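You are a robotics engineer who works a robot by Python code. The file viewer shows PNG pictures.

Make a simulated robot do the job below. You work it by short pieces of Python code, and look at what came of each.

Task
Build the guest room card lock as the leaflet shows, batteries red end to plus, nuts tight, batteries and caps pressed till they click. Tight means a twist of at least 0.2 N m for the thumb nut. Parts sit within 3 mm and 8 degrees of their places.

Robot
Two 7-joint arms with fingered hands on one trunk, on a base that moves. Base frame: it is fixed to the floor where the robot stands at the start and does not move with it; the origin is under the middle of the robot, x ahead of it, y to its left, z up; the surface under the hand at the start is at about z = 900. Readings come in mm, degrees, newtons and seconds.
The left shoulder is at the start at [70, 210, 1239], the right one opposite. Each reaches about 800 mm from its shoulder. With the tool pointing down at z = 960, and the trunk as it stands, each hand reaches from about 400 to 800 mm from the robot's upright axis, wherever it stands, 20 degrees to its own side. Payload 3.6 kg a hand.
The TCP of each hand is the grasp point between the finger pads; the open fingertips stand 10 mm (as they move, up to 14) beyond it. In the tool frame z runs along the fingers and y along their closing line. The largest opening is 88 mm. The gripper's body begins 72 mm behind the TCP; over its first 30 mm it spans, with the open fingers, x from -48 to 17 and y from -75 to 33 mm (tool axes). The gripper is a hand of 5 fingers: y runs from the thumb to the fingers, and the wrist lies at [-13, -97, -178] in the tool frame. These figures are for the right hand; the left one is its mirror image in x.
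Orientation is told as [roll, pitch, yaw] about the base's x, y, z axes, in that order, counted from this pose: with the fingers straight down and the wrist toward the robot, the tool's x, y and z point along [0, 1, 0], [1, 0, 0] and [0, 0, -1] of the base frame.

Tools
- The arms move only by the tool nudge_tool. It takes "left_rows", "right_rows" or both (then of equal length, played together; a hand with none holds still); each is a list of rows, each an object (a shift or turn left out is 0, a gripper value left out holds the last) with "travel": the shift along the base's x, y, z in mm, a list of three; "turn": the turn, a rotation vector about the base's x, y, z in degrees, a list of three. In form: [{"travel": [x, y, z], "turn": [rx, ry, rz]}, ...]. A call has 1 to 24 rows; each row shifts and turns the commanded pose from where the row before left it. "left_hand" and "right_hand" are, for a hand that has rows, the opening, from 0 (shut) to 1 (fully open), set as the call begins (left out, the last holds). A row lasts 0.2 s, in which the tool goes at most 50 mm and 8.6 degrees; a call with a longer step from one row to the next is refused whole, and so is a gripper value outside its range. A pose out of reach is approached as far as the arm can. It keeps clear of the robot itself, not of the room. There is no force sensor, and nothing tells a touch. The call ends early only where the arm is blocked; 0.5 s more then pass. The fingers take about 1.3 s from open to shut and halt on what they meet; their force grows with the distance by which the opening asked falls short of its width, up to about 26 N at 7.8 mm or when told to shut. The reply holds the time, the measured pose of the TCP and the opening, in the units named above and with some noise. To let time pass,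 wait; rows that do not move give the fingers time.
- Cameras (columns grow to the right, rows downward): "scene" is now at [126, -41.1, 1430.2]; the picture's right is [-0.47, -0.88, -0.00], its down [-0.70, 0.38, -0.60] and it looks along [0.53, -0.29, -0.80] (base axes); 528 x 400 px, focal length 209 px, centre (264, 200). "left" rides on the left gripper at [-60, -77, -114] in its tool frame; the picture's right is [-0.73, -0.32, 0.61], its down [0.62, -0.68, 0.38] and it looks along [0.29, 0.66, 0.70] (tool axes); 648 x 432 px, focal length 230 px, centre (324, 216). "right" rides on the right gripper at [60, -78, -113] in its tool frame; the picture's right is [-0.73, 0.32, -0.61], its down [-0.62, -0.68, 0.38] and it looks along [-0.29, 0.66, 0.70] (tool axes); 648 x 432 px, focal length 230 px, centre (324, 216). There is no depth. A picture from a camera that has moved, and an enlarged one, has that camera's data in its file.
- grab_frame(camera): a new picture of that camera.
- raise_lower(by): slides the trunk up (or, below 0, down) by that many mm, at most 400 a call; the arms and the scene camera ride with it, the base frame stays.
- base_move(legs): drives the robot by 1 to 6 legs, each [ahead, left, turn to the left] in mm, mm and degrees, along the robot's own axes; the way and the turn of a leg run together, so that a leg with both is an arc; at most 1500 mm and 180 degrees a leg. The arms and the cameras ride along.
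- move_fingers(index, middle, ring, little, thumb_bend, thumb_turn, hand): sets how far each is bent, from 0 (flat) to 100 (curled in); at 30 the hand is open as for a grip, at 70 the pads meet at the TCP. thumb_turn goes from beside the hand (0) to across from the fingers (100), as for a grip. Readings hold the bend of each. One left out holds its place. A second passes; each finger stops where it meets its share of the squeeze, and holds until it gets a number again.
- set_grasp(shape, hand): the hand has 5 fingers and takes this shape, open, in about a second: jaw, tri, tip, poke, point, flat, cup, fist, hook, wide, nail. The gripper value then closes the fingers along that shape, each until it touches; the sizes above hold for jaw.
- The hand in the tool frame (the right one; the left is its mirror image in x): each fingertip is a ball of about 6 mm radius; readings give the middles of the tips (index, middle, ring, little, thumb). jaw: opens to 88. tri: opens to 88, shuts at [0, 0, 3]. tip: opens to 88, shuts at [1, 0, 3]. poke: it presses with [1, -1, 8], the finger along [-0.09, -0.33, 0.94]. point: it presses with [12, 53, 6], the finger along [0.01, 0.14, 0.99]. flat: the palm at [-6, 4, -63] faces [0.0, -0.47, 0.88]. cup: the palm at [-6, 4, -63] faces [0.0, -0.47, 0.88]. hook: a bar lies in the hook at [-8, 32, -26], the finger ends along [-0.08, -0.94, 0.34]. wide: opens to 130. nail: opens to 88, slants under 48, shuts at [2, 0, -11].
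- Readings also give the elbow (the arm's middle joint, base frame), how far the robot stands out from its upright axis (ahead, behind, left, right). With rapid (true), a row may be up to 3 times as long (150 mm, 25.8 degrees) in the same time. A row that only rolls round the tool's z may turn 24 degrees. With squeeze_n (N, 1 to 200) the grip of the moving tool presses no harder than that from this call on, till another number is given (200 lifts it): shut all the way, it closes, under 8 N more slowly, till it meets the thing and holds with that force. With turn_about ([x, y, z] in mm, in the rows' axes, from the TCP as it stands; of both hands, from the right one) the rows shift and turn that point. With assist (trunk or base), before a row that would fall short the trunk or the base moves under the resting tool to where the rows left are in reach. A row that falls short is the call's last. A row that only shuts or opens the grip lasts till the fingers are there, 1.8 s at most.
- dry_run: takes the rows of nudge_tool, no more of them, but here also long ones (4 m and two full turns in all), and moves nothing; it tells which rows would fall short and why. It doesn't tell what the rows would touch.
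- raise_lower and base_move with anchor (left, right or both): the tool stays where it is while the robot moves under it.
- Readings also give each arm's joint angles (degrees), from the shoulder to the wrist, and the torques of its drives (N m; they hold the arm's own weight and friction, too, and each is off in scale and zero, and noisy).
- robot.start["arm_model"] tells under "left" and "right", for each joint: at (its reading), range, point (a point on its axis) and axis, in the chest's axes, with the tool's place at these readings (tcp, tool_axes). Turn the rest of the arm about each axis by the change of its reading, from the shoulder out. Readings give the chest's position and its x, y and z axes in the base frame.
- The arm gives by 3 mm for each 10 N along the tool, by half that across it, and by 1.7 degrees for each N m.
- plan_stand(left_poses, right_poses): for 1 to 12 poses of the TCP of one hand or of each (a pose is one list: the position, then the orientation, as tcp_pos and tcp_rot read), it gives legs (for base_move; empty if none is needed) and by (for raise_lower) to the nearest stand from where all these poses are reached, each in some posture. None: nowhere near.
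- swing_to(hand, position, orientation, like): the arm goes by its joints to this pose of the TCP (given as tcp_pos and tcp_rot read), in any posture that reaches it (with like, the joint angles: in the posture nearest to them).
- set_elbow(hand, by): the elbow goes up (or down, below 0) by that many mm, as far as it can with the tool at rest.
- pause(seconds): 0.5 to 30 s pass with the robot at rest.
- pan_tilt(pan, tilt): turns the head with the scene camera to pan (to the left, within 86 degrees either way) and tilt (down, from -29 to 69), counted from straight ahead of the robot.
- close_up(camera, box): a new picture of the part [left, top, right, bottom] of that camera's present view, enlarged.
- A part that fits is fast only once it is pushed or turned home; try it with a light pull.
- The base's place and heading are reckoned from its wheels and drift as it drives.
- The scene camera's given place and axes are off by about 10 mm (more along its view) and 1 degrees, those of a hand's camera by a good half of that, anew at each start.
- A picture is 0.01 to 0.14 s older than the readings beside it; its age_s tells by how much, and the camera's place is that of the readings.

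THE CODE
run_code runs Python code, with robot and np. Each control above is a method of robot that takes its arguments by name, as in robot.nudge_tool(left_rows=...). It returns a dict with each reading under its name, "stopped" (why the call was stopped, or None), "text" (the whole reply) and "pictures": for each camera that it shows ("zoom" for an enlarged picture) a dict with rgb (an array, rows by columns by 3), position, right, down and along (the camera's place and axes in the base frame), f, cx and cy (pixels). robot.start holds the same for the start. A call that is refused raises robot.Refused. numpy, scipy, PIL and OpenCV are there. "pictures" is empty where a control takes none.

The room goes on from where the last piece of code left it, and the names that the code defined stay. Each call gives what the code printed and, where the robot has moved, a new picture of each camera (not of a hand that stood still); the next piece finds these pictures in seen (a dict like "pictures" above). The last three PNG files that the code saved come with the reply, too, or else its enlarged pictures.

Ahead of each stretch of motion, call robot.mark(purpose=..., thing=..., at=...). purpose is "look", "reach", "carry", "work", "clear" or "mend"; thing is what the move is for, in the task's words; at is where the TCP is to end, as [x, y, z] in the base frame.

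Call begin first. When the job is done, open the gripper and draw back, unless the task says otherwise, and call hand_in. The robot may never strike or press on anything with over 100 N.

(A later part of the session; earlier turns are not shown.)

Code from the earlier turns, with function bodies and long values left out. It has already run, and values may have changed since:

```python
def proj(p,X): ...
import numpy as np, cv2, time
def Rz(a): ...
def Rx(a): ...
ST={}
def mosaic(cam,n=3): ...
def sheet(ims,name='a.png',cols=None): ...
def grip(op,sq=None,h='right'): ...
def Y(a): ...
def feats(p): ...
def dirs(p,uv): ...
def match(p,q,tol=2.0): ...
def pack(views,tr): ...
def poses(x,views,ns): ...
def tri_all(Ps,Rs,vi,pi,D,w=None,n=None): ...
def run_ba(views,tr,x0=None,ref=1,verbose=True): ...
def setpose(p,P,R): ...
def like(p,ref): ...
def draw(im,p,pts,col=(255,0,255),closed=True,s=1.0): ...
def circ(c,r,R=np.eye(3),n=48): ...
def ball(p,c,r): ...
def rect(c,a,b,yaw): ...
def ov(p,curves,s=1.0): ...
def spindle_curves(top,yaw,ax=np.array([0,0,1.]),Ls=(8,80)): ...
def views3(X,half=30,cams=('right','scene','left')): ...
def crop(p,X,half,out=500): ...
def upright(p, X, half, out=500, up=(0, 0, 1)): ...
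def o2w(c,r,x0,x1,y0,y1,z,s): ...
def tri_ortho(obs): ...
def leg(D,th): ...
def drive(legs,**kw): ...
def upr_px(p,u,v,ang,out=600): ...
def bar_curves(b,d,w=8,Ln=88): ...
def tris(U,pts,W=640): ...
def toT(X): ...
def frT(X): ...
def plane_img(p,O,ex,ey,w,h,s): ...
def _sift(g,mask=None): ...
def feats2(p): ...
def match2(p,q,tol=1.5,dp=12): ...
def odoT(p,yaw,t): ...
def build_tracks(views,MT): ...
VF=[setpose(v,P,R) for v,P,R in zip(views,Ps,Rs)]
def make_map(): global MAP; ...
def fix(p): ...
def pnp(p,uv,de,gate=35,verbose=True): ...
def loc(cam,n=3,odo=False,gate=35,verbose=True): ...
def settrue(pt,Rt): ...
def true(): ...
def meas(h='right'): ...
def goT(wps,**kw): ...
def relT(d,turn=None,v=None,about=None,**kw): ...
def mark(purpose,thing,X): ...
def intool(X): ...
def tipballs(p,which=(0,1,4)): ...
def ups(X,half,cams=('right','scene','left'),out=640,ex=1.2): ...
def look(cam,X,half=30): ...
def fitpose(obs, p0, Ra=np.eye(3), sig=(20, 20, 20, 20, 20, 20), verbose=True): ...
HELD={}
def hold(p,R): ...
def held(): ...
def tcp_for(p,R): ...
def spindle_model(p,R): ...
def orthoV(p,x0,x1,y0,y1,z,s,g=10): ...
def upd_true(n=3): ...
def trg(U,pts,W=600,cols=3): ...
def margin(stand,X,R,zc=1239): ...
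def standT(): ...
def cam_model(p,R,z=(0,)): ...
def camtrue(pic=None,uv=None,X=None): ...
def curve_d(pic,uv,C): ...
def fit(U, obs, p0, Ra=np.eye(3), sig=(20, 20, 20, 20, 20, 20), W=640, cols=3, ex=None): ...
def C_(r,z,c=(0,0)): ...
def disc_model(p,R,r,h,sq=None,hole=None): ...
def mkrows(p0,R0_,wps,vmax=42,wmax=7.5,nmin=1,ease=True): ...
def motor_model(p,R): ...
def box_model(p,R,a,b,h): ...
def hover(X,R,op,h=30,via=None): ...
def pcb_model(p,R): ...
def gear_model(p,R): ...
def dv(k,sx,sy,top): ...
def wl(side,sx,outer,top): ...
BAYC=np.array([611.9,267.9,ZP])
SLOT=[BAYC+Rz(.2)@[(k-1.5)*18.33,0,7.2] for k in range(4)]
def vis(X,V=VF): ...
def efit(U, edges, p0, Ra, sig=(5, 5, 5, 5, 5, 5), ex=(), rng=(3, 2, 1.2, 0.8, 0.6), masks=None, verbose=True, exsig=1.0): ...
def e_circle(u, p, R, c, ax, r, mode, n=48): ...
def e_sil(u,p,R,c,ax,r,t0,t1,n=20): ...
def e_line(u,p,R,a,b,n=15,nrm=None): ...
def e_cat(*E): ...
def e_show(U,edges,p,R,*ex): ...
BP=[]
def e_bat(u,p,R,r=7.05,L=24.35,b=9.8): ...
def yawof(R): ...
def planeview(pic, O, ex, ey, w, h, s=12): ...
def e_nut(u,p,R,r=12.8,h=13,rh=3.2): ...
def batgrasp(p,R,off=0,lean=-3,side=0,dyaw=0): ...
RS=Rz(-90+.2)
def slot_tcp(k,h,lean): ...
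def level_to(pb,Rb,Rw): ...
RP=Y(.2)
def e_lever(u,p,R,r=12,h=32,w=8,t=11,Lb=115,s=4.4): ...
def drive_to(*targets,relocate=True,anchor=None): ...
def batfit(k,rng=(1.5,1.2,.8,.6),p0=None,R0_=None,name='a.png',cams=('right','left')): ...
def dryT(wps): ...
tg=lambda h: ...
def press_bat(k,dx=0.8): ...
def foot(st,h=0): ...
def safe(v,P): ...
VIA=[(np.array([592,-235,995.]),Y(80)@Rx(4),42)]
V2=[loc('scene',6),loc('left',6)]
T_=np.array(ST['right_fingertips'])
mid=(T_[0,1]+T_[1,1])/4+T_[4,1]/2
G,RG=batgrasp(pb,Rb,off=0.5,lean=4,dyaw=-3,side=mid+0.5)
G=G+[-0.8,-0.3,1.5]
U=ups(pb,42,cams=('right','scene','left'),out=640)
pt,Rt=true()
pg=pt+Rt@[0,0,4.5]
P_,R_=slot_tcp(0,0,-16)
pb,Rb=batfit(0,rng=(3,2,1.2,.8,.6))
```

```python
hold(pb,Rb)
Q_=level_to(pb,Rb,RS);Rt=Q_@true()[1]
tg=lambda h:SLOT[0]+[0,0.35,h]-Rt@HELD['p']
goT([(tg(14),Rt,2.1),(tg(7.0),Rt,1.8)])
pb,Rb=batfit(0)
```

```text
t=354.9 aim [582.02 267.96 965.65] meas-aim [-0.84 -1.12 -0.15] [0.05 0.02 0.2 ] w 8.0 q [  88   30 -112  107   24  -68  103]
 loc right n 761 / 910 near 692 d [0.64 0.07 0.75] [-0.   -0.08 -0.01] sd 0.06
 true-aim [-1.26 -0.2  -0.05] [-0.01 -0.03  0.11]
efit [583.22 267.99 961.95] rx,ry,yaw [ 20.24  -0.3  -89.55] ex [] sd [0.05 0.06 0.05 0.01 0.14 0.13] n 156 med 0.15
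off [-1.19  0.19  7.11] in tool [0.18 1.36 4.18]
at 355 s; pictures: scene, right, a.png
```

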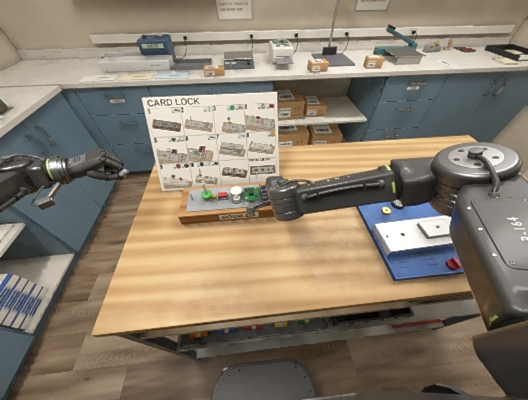

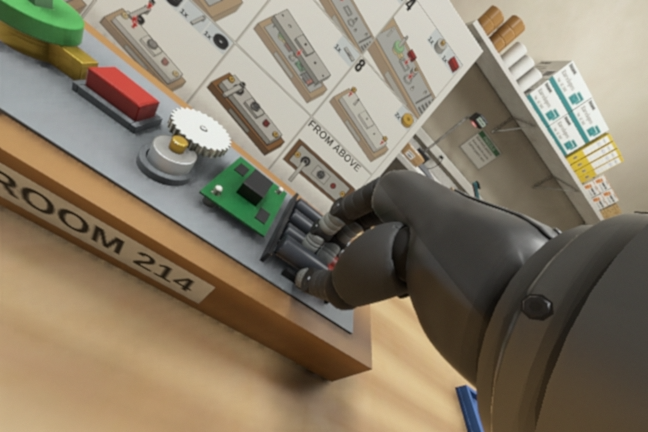

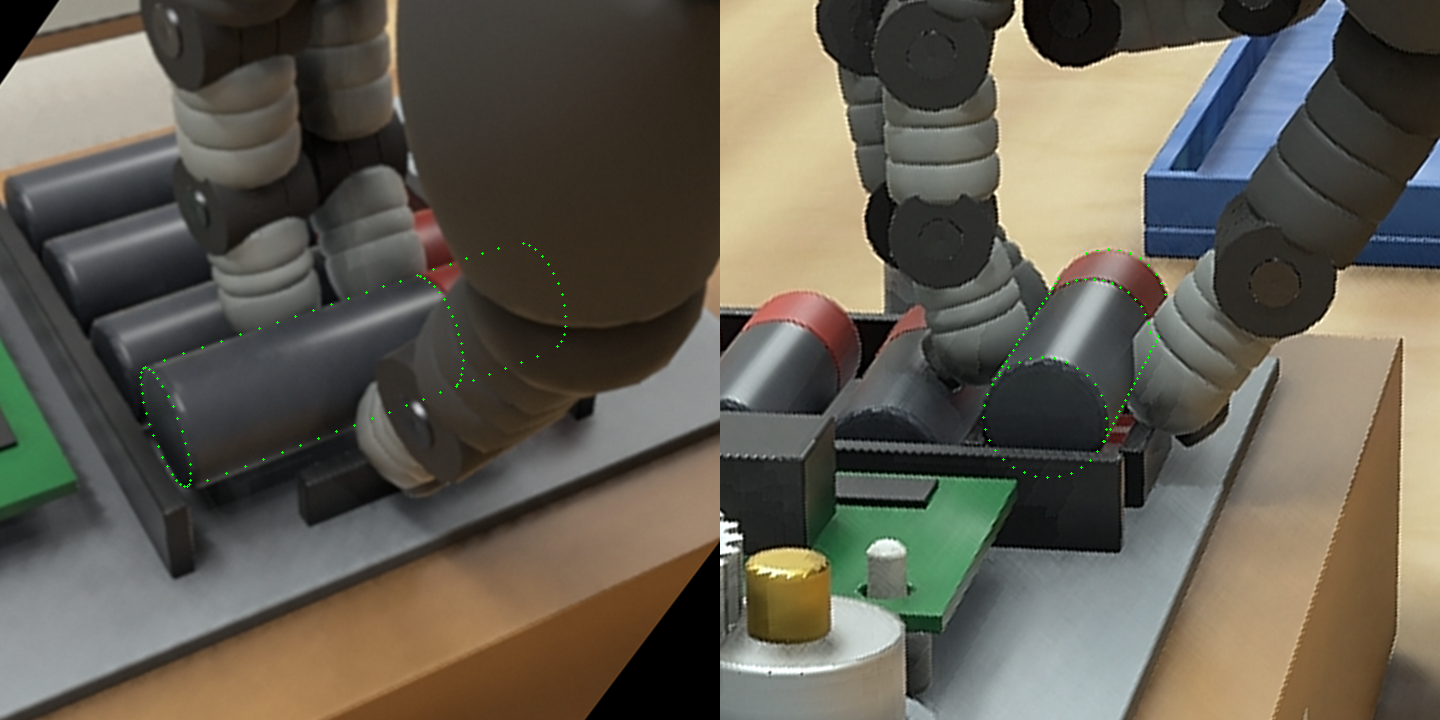

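```python
relT([1.3,0,0],v=0.7)
grip(0.22)
top=SLOT[0]+[0,0,15];mark('work','battery',top)
p,R=true();goT([(p+[0,0,7],R,3.5),(top+[0.6,0,13],RP@Rx(-4),4,4.5)])
pb,Rb=batfit(0,rng=(3,2,1.2,.8,.6),p0=SLOT[0]+[0,0,7],R0_=RS)
```

```text
t=355.6 aim [582.06 267.76 965.6 ] meas-aim [-0.5  -0.78 -0.2 ] [0.06 0.06 0.1 ] w 8.0 q [  88   30 -112  107   24  -68  102]
grip w 22.7 tips [[6.9, 17.9, 3.2], [-7.1, 18.1, 3.2], [-21.0, -2.9, -55.4], [-31.6, -4.5, -58.5], [-1.3, -16.7, 2.9]] err [-1.86  1.81  1.5 ]
t=358.8 aim [585.01 267.8  982.84] meas-aim [-0.11 -0.08  0.76] [-0.    0.1   0.12] w 18.5 q [  94   28 -110  101   46  -64   89]
 loc right n 650 / 813 near 564 d [ 1.18 -0.13  0.59] [0.19 0.04 0.08] sd 0.06
 true-aim [-0.06  0.32  1.06] [0.06 0.09 0.1 ]
efit [583.74 267.97 961.59] rx,ry,yaw [ -0.    -0.08 -89.31] ex [] sd [0.04 0.06 0.06 0.01 0.15 0.13] n 173 med 0.15
off [-0.67  0.17  6.75] in tool [-0.17 -2.72 22.17]
at 359 s; pictures: scene, right, a.png
```

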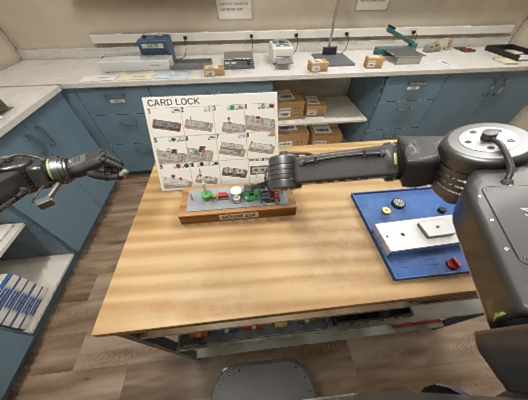

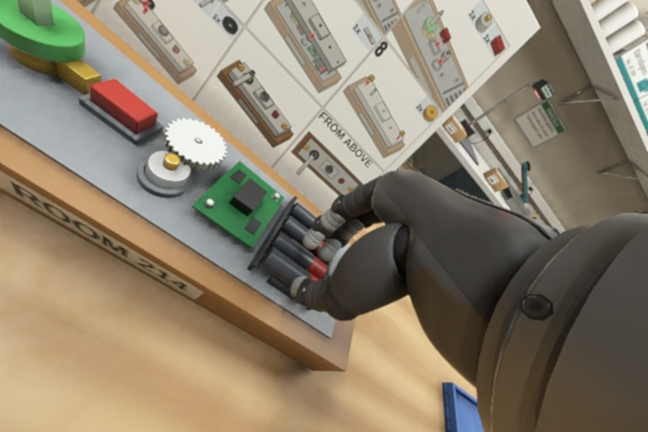

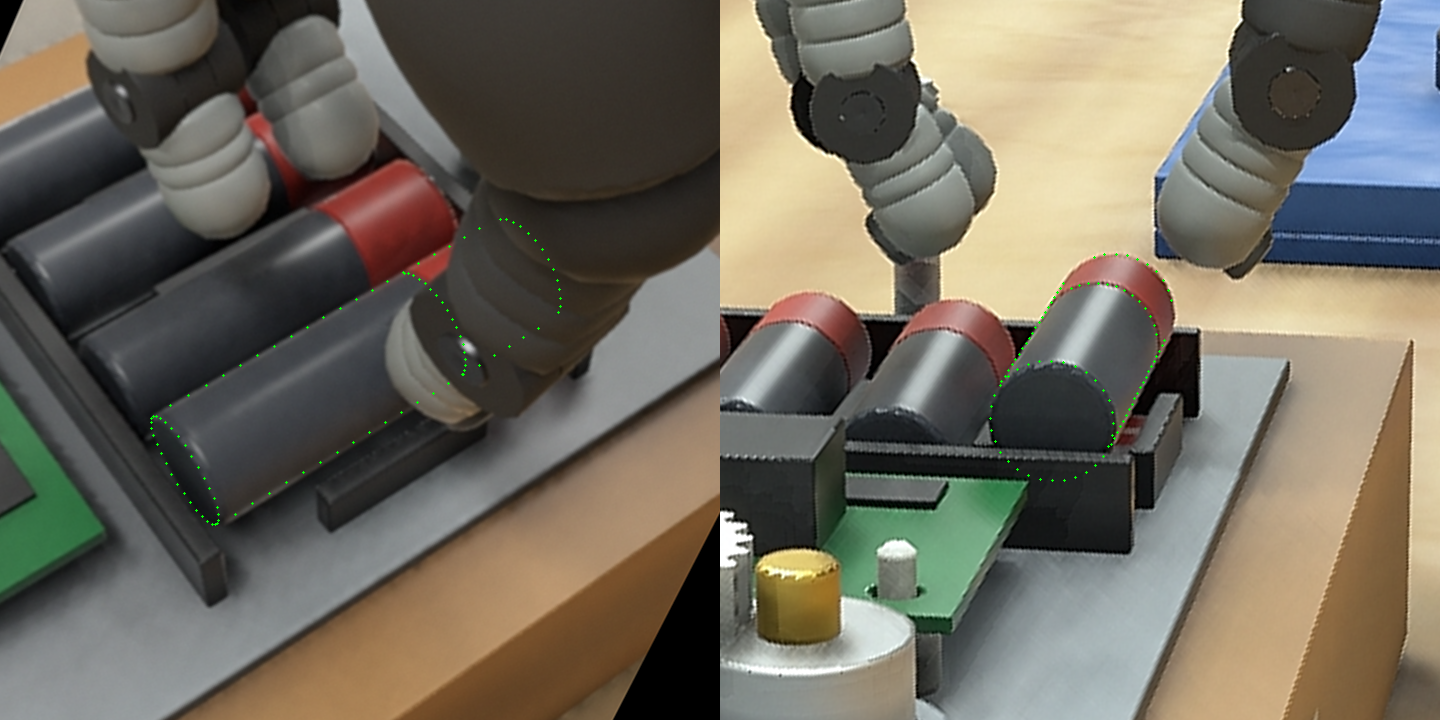

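```python
pb,Rb=press_bat(0,0.7)
if (pb-SLOT[0])[2]<0.9:
    p,R=true();mark('clear','battery',p+[0,-30,70])
    goT([(p+[0,0,7],R,4),(p+[0,0,22],R,15)])
    goT([(p+[0,-30,72],R,25)],op=0.6)
    upd_true(3);loc('left',2,verbose=False)
    U=ups(BAYC+[0,0,7],55,cams=('right','left'),out=940)
    for k in range(4):
        pb,Rb=efit(U,e_bat,SLOT[k]+[0,0.2,.3],RS,sig=(3,3,3,.01,8,5),rng=(1.5,1.2,.8,.6));print(k,pb-SLOT[k])
    sheet(U,'b.png',2)
```

```text
t=363.2 aim [585.11 268.1  963.54] meas-aim [ 0.75 -0.68  5.06] [-0.26 -0.19 -0.09] w 0.0 q [  92   28 -110  100   44  -63   90]
[[8.1, -0.6, 3.0], [-6.5, 0.1, 0.9], [-20.9, -4.7, -52.2], [-30.7, -5.9, -56.8], [0.4, -4.3, 2.4]]
 loc right n 589 / 726 near 512 d [-1.08 -0.02 -0.31] [-0.01 -0.12  0.02] sd 0.07
 true-aim [ 0.23 -0.7   6.04] [-0.2  -0.26 -0.02]
efit [584.26 267.89 954.92] rx,ry,yaw [  0.    -0.44 -89.96] ex [] sd [0.05 0.06 0.06 0.01 0.16 0.14] n 158 med 0.18
off [-0.15  0.09  0.08] in tool [ 0.53 -2.14 14.54]
t=364.8 aim [585.11 268.1  985.54] meas-aim [ 0.52 -2.45 -1.44] [-0.06  0.01 -0.08] w 0.0 q [  95   28 -110  101   47  -64   89]
t=366.6 aim [ 585.11  238.1  1035.54] meas-aim [-1.42 -1.23 -1.94] [-0.06  0.11 -0.08] w 52.4 q [ 100   35 -108  106   53  -65   83]
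 loc right n 780 / 1046 near 600 d [-1.54 -0.43  1.4 ] [ 0.09 -0.04  0.02] sd 0.04
 true-aim [-1.37 -0.43 -1.66] [-0.05  0.05 -0.05]
efit [584.32 267.86 955.17] rx,ry,yaw [  0.     0.37 -88.77] ex [] sd [0.04 0.05 0.06 0.01 0.15 0.14] n 161 med 0.16
0 [-0.09  0.05  0.33]
efit [602.92 267.97 955.27] rx,ry,yaw [  0.01   0.45 -87.8 ] ex [] sd [0.04 0.05 0.06 0.01 0.15 0.13] n 165 med 0.08
1 [0.18 0.11 0.43]
efit [621.42 268.11 955.46] rx,ry,yaw [  0.     0.51 -88.79] ex [] sd [0.05 0.05 0.05 0.01 0.15 0.14] n 157 med 0.08
2 [0.35 0.17 0.62]
efit [639.39 268.19 955.45] rx,ry,yaw [  0.     0.57 -89.21] ex [] sd [0.05 0.05 0.06 0.01 0.16 0.16] n 158 med 0.16
3 [-0.01  0.19  0.61]
at 367 s; pictures: scene, right, a.png, b.png
```

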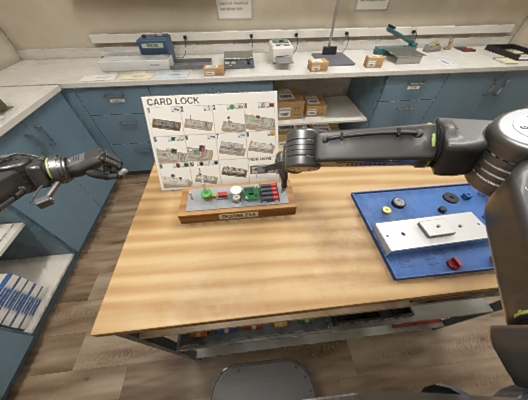

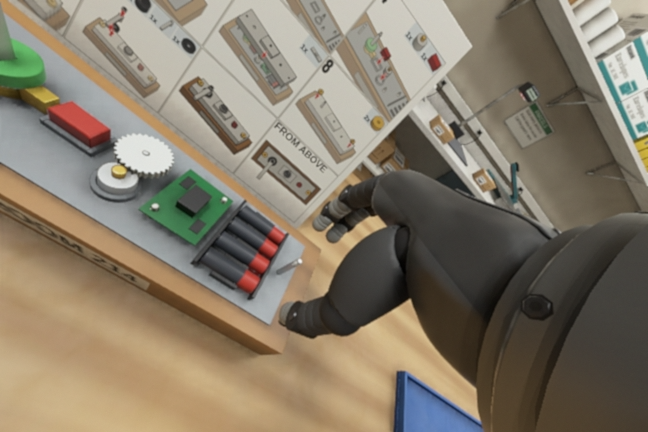

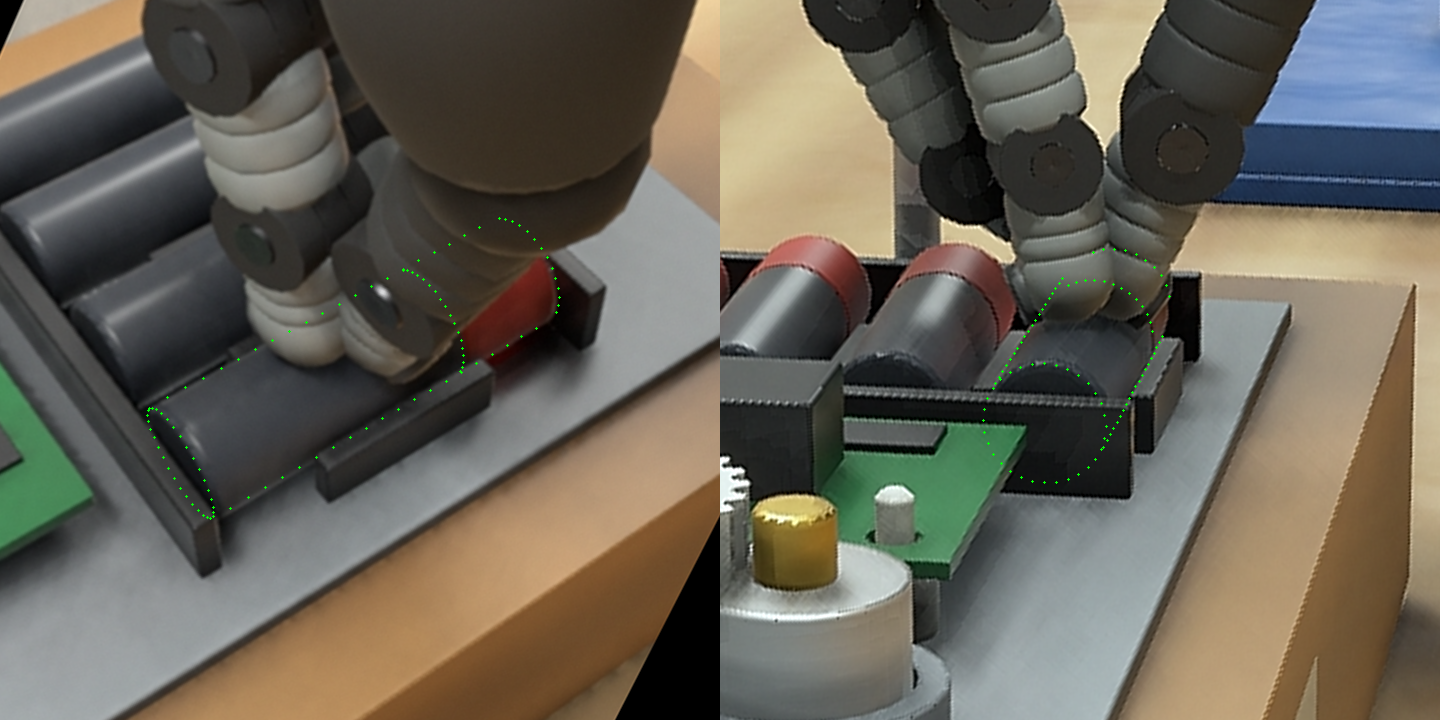

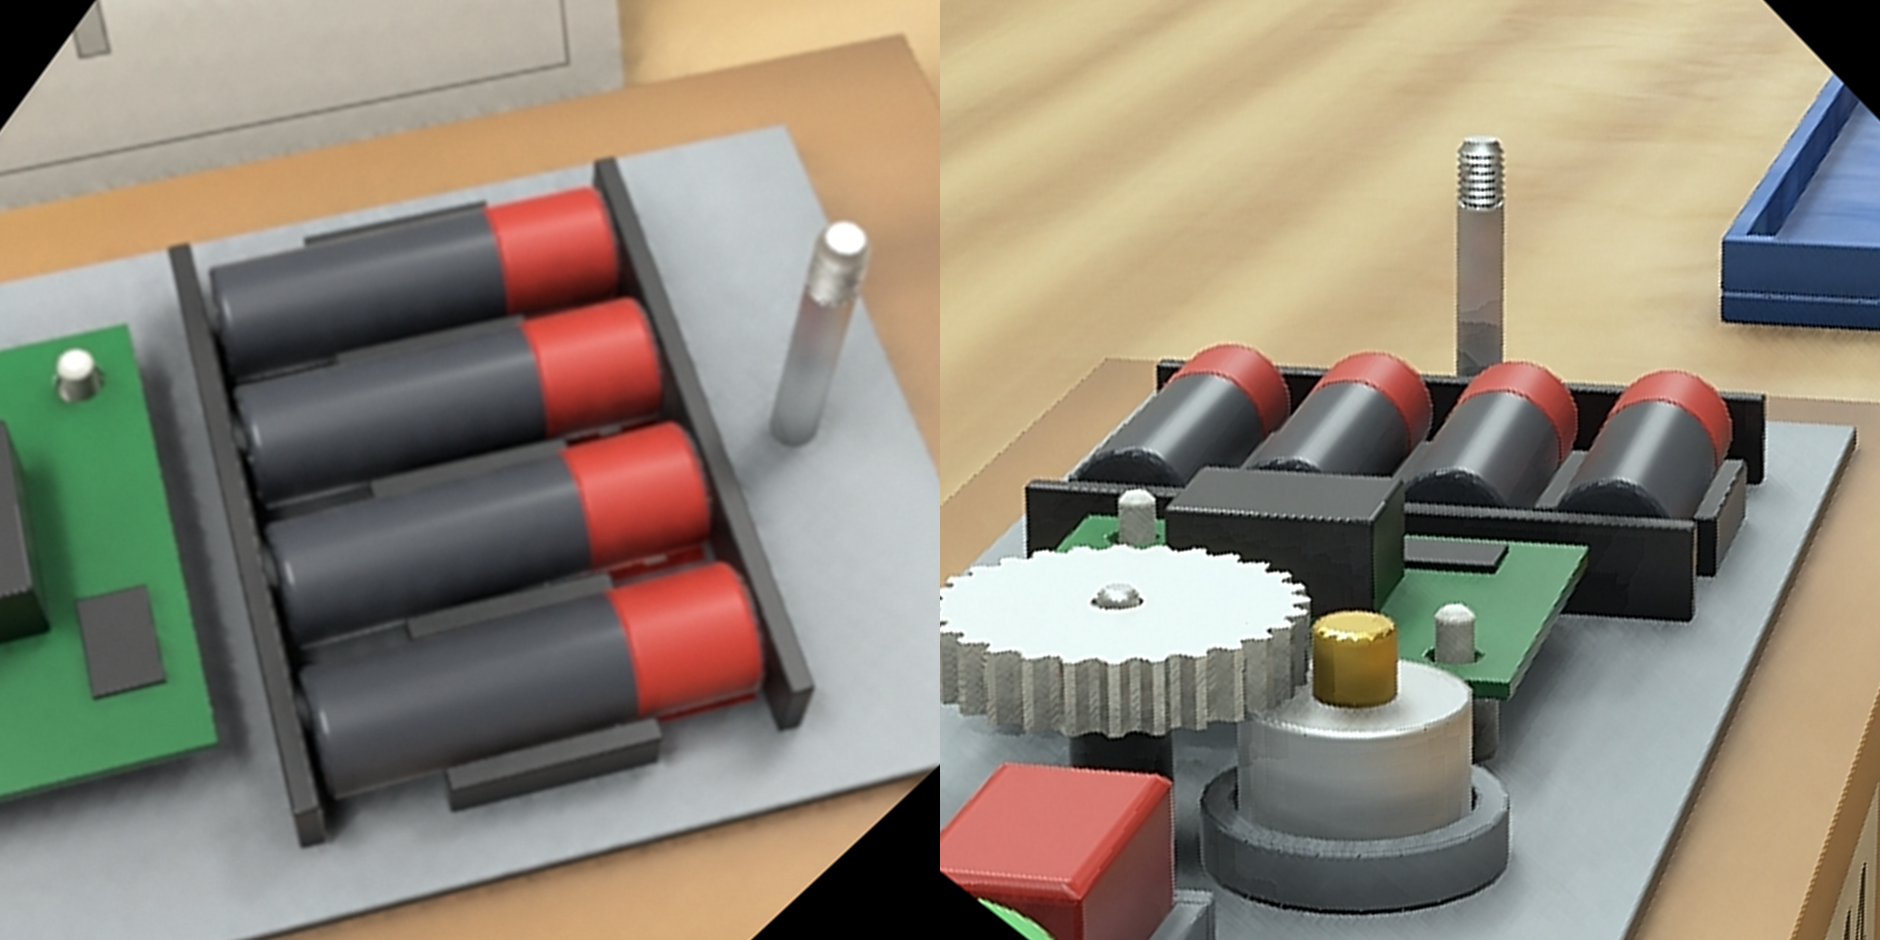

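```python
loc('scene',3)
zs=[upright(fix(look('scene',[611,370,960],190)),[611,370,960],170,900)]
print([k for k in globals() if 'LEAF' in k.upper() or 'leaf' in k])
def leafpt(y,z): return np.array([755.3+0.581*(z-1000),y,z])
m=fix(mosaic('right',6))
up=np.array([0.581,0,1]);up/=np.linalg.norm(up)
def plane(pic,O,ex,ey,w,h,s):
    a=np.arange(-w,w,1/s);b=np.arange(h,-h,-1/s);A,B=np.meshgrid(a,b)
    P=np.array(O)+A[...,None]*np.array(ex)+B[...,None]*np.array(ey);uv=proj(pic,P.reshape(-1,3)).reshape(A.shape+(2,)).astype(np.float32)-.5
    return cv2.remap(pic['rgb'].astype(np.uint8),uv[...,0],uv[...,1],cv2.INTER_CUBIC)
sheet([plane(m,leafpt(400,1010),[0,-1,0],up,240,125,4)],'a.png')
sheet([zs[0],upright(m,[611,390,960],150,900)],'b.png',2)
```

```text
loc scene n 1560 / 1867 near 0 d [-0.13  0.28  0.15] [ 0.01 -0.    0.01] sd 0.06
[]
at 367 s; pictures: a.png, b.png
```

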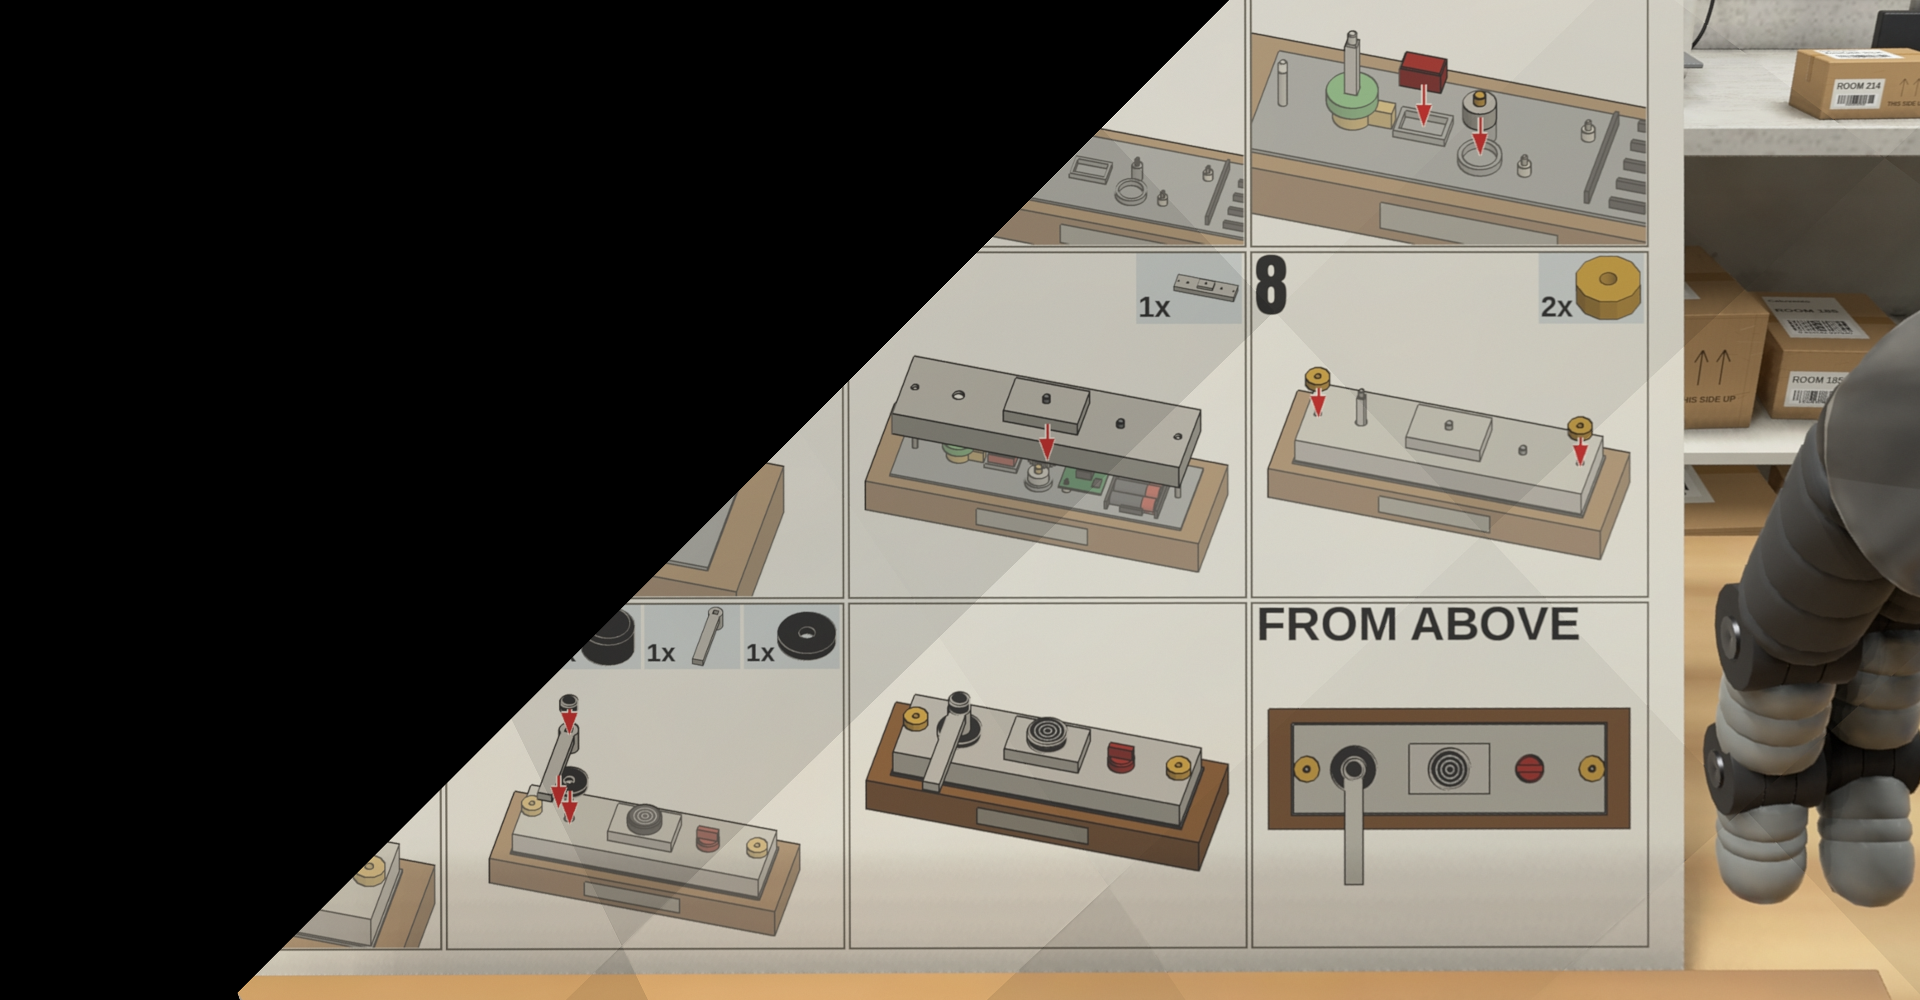

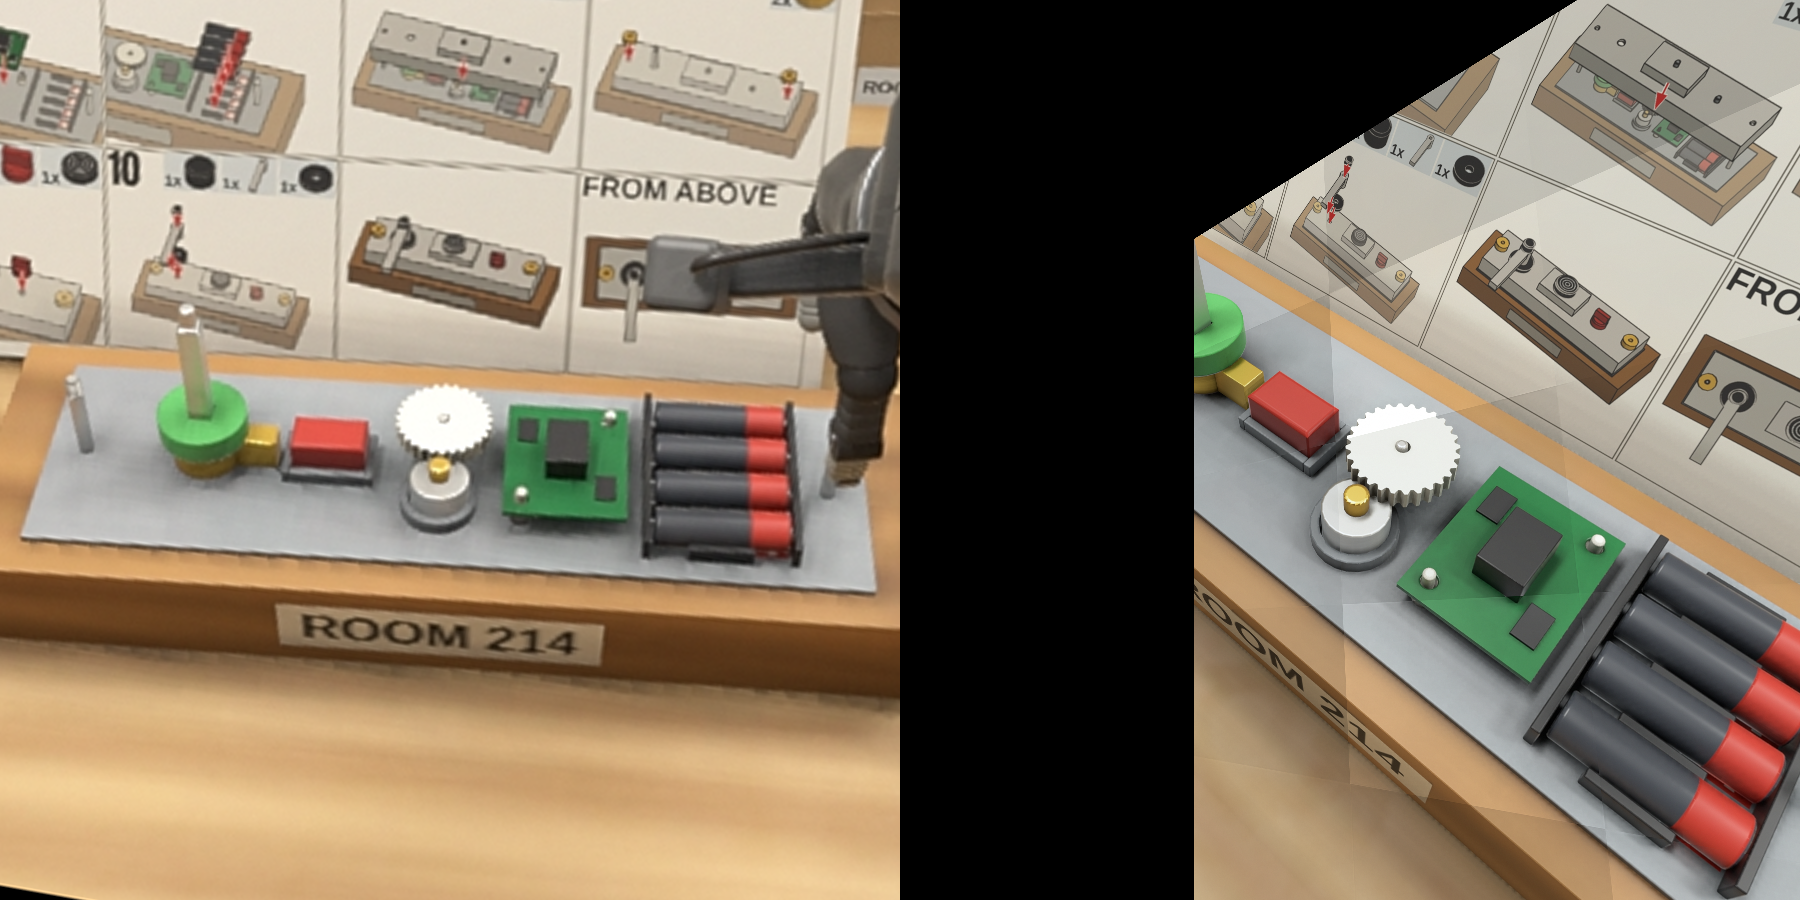

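```python
CV=np.array([435,-183,930.])
UC=[upright(v,CV,175,950) for v in (V2[0],V2[3],VF[5],VF[6])]
sheet(UC[:2],'a.png',2);sheet(UC[2:],'b.png',2)
```

```text
at 367 s; pictures: a.png, b.png
```

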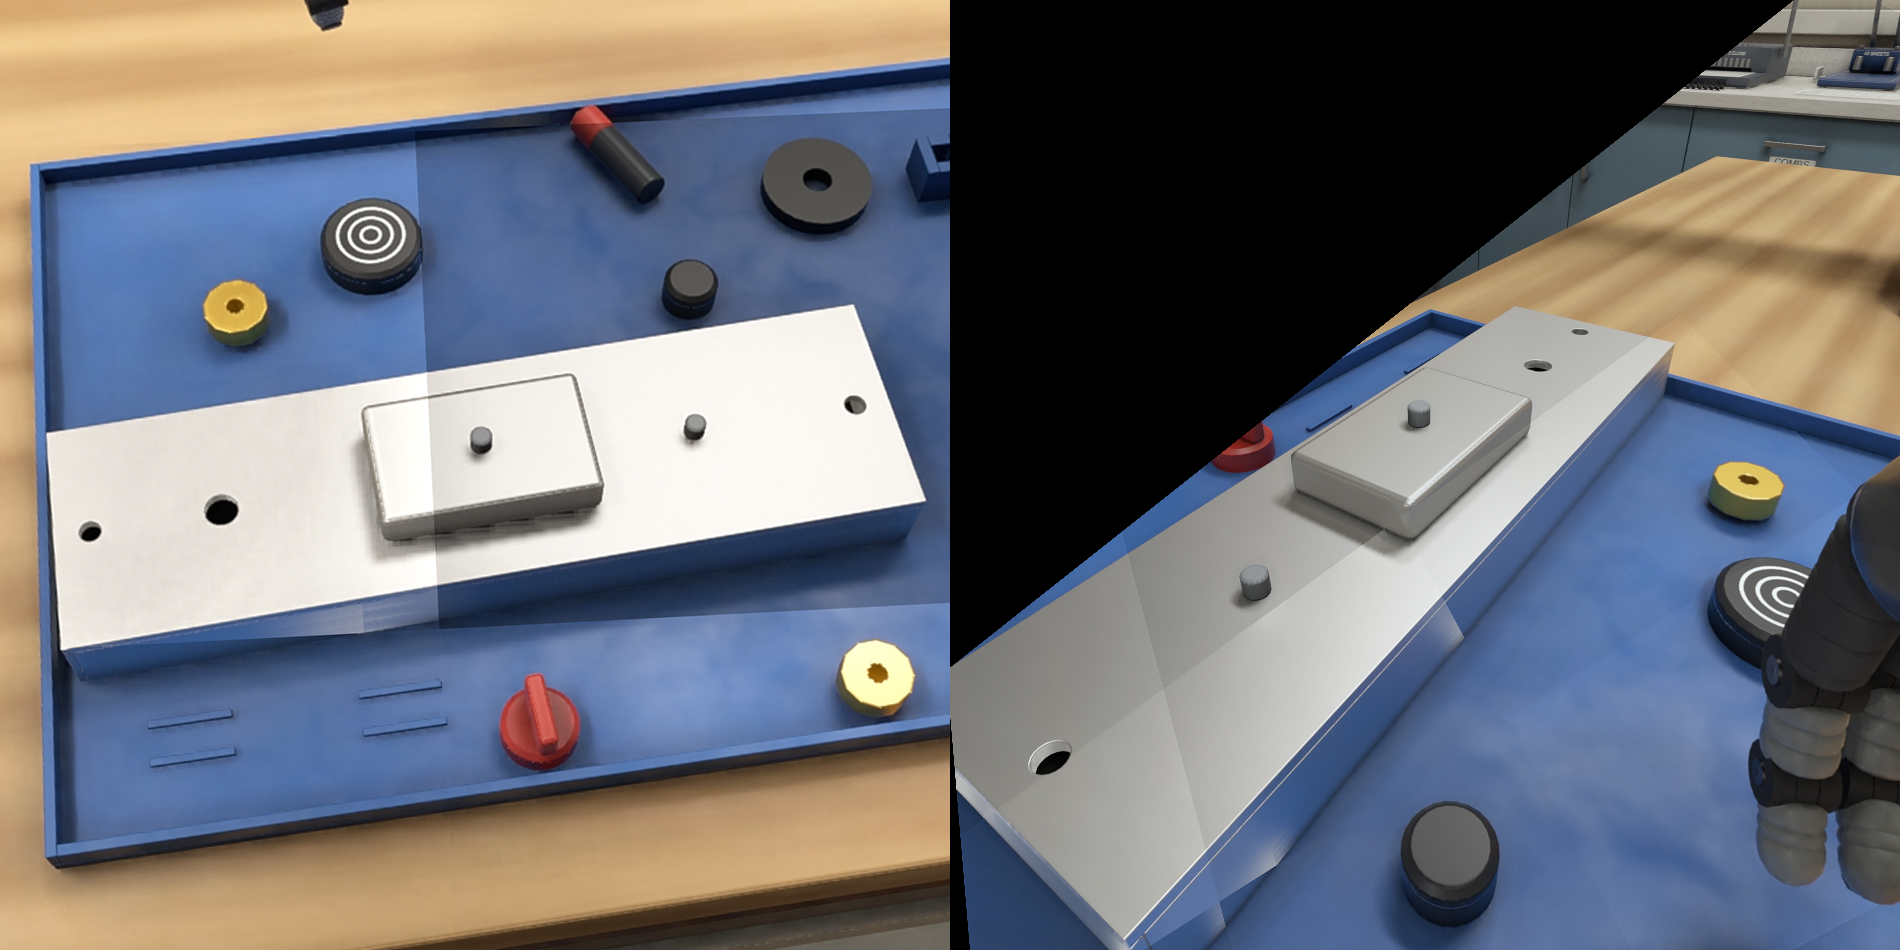

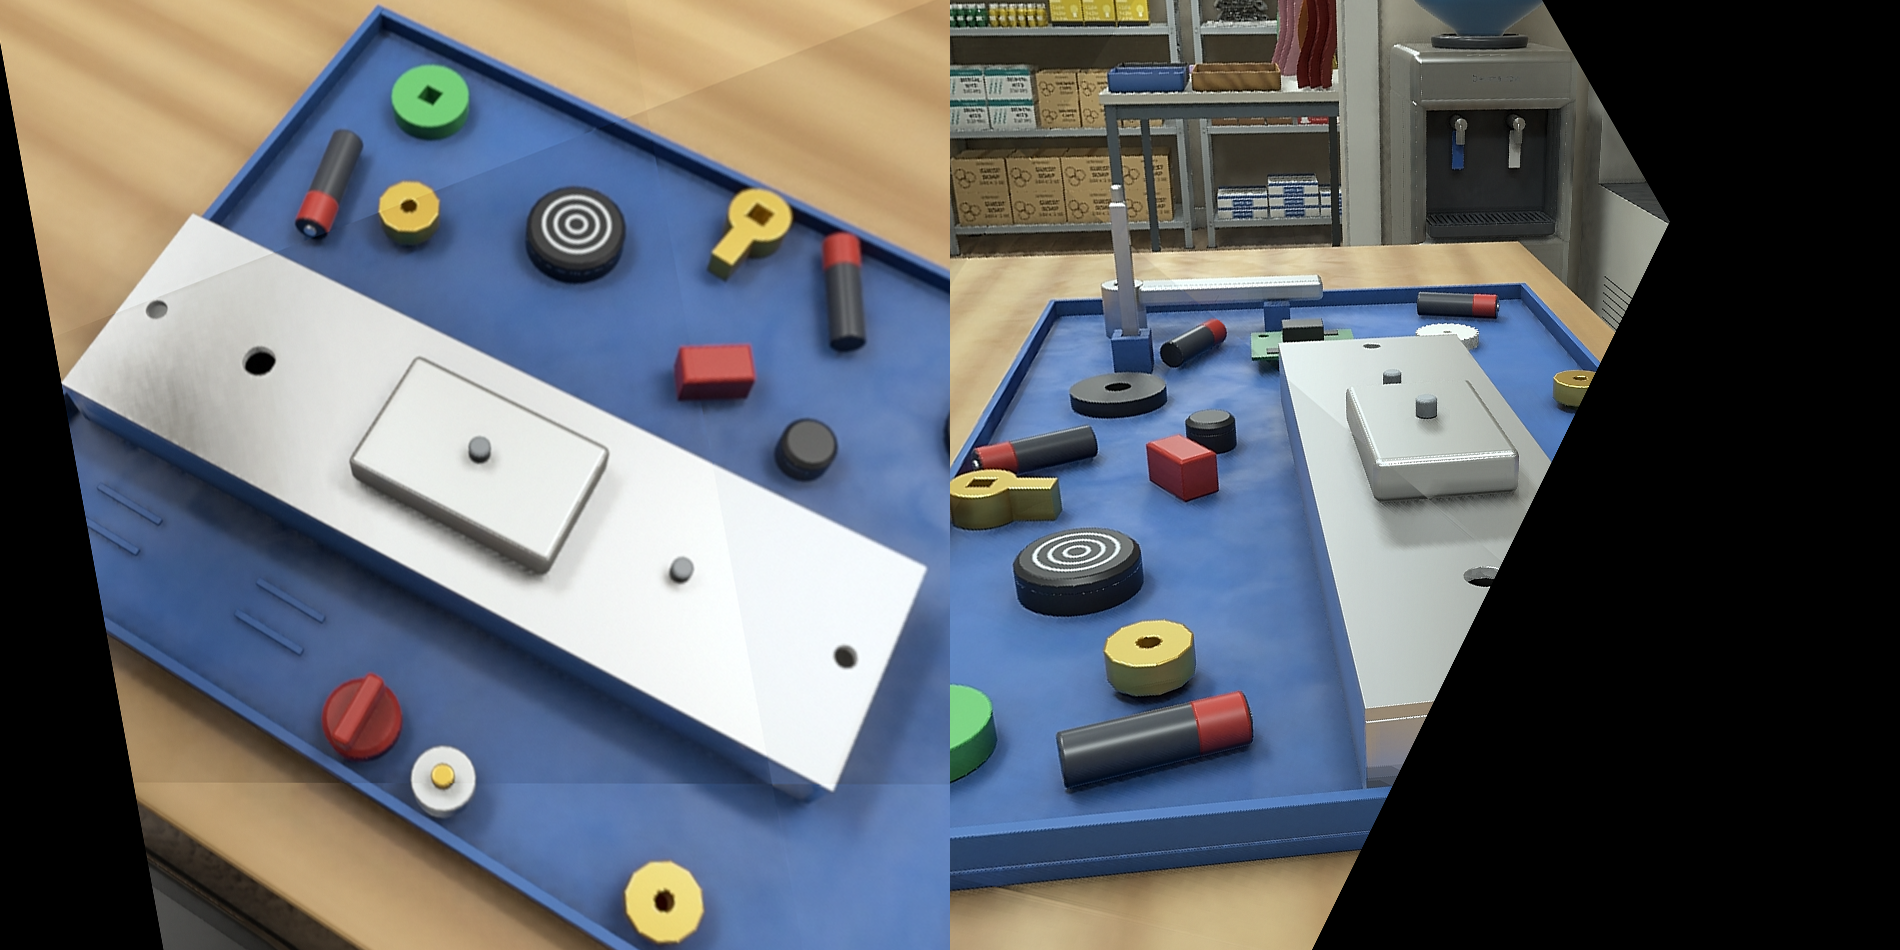

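```python
def m_(f): return lambda a,b,s,sp,kp,ba,bb,bh,ph,H: f(dict(a=a,b=b,s=s,sp=sp,kp=kp,ba=ba,bb=bb,bh=bh,ph=ph,H=H))
o=950
obs=[(m_(lambda d:[d['a'],d['b'],0]),[(47,432),(191,213+o),(1366,707+o)]),(m_(lambda d:[-d['a'],d['b'],0]),[(62,651),(62,385+o)]),
(m_(lambda d:[d['a'],-d['b'],0]),[(854,305),(928,568+o),(1279,343+o)]),(m_(lambda d:[-d['a'],-d['b'],0]),[(926,501),(833,792+o),(1458,335+o)]),
(m_(lambda d:[0,d['s'],0]),[(90,531),(157,309+o)]),(m_(lambda d:[0,-d['s'],0]),[(855,404),(846,657+o),(1371,346+o)]),(m_(lambda d:[0,d['sp'],0]),[(221,509),(259,360+o)]),
(m_(lambda d:[0,0,d['bh']+d['ph']]),[(481,436),(480,446+o),(1426,398+o)]),(m_(lambda d:[0,-d['kp'],d['ph']]),[(695,423),(682,567+o),(1392,373+o)]),
(m_(lambda d:[d['ba'],d['bb'],d['bh']]),[(362,408),(417,357+o)]),(m_(lambda d:[d['ba'],-d['bb'],d['bh']]),[(576,373),(610,452+o)]),(m_(lambda d:[-d['ba'],d['bb'],d['bh']]),[(381,525),(350,461+o),(1518,454+o)]),(m_(lambda d:[-d['ba'],-d['bb'],d['bh']]),[(603,487),(549,563+o)]),
(m_(lambda d:[d['ba'],d['bb'],0]),[(1375,501+o)]),(m_(lambda d:[-d['ba'],d['bb'],0]),[(1518,491+o)]),
(m_(lambda d:[-d['a'],-d['b'],-d['H']]),[(906,538)]),(m_(lambda d:[-d['a'],d['b'],-d['H']]),[(82,680)])]
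pC,RC=fit(UC,obs,np.array([435,-183,937.]),Rz(2.3),sig=(9,9,5,.2,.2,3),W=950,cols=2,ex=[45,156,142,95,80,25,40,12,6,30])
```

```text
fit [ 434.37 -185.38  936.62] tilt/yaw [ 0.11 -0.33  2.4 ] ex [ 43.61 154.91 141.98  95.3   79.36  23.96  39.34  14.85   7.27  29.77] sd [0.05 0.04 0.1  0.04 0.12 0.02 0.07 0.07 0.09 0.13 0.12 0.08 0.09 0.16 0.21 0.34] rms 0.40 max 1.16
at 367 s; pictures: none, as the robot has not moved
```

```python
code4='''
def e_cover(u,p,R,a=43.6,b=155,rs=4,rb=6.2,ba=24,bb=39.4,bh=15):
    Z=[0,0,1];E=[]
    for s in(1,-1):
        E+=[e_line(u,p,R,[s*a,-b,0],[s*a,b,0],60),e_line(u,p,R,[-a,s*b,0],[a,s*b,0],20),e_circle(u,p,R,[0,s*142,0],Z,rs,2,24)]
    E+=[e_circle(u,p,R,[0,95.1,0],Z,rb,2,32)]
    return e_cat(*E)
def cover_model(p,R):
    c=[rect([0,0,0],87.2,310,0),rect([0,0,-30],87.2,310,0),rect([0,0,15],48,78.8,0),C_(4,0,(0,142)),C_(4,0,(0,-142)),C_(6.2,0,(0,95.1)),C_(3.3,22,(0,0)),C_(3.3,7,(0,-79.4))]
    return [x@R.T+p for x in c]
'''
exec(code4);open('lib0.py','a').write(code4)
UC2=[upright(v,CV,175,1900) for v in (V2[0],VF[5],VF[4],VF[7],VF[6])]
pC,RC=efit(UC2,e_cover,pC,Rz(2.4),sig=(2,2,2,.1,.1,1),ex=(43.6,155,4,6.2),rng=(1.5,1,.7,.5))
print(vis(pC+RC@[0,95,0]),vis(pC+RC@[0,95,0],V2))
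H_=pC+RC@[0,95.1,0]
Uh=[upright(v,H_,12,480) for v in (V2[0],VF[5],VF[4],V2[3])]
sheet([ov(u,[(c,(255,0,0)) for c in cover_model(pC,RC)]) for u in Uh],'a.png',4)
loc('left',3,verbose=False);loc('scene',3,verbose=False)
US=ups([611,464.3,1016],14,cams=('scene','left'),out=640);sheet(US,'b.png',2)
```

```text
efit [ 434.4  -185.23  936.6 ] rx,ry,yaw [ 0.01 -0.1   2.39] ex [ 43.77 154.99   3.96   6.18] sd [0.01 0.02 0.03 0.01 0.04 0.01] n 919 med 0.04
[(0, 'scene', np.float64(1.05)), (1, 'left', np.float64(3.12)), (2, 'right', np.float64(2.04)), (3, 'scene', np.float64(1.09)), (4, 'left', np.float64(2.61)), (5, 'right', np.float64(2.17)), (9, 'scene', np.float64(1.1)), (10, 'scene', np.float64(1.13)), (11, 'left', np.float64(2.36)), (15, 'left', np.float64(2.35)), (16, 'scene', np.float64(1.04)), (18, 'left', np.float64(1.09))] [(0, 'scene', np.float64(2.24)), (1, 'left', np.float64(5.48)), (3, 'right', np.float64(4.3))]
at 367 s; pictures: a.png, b.png
```

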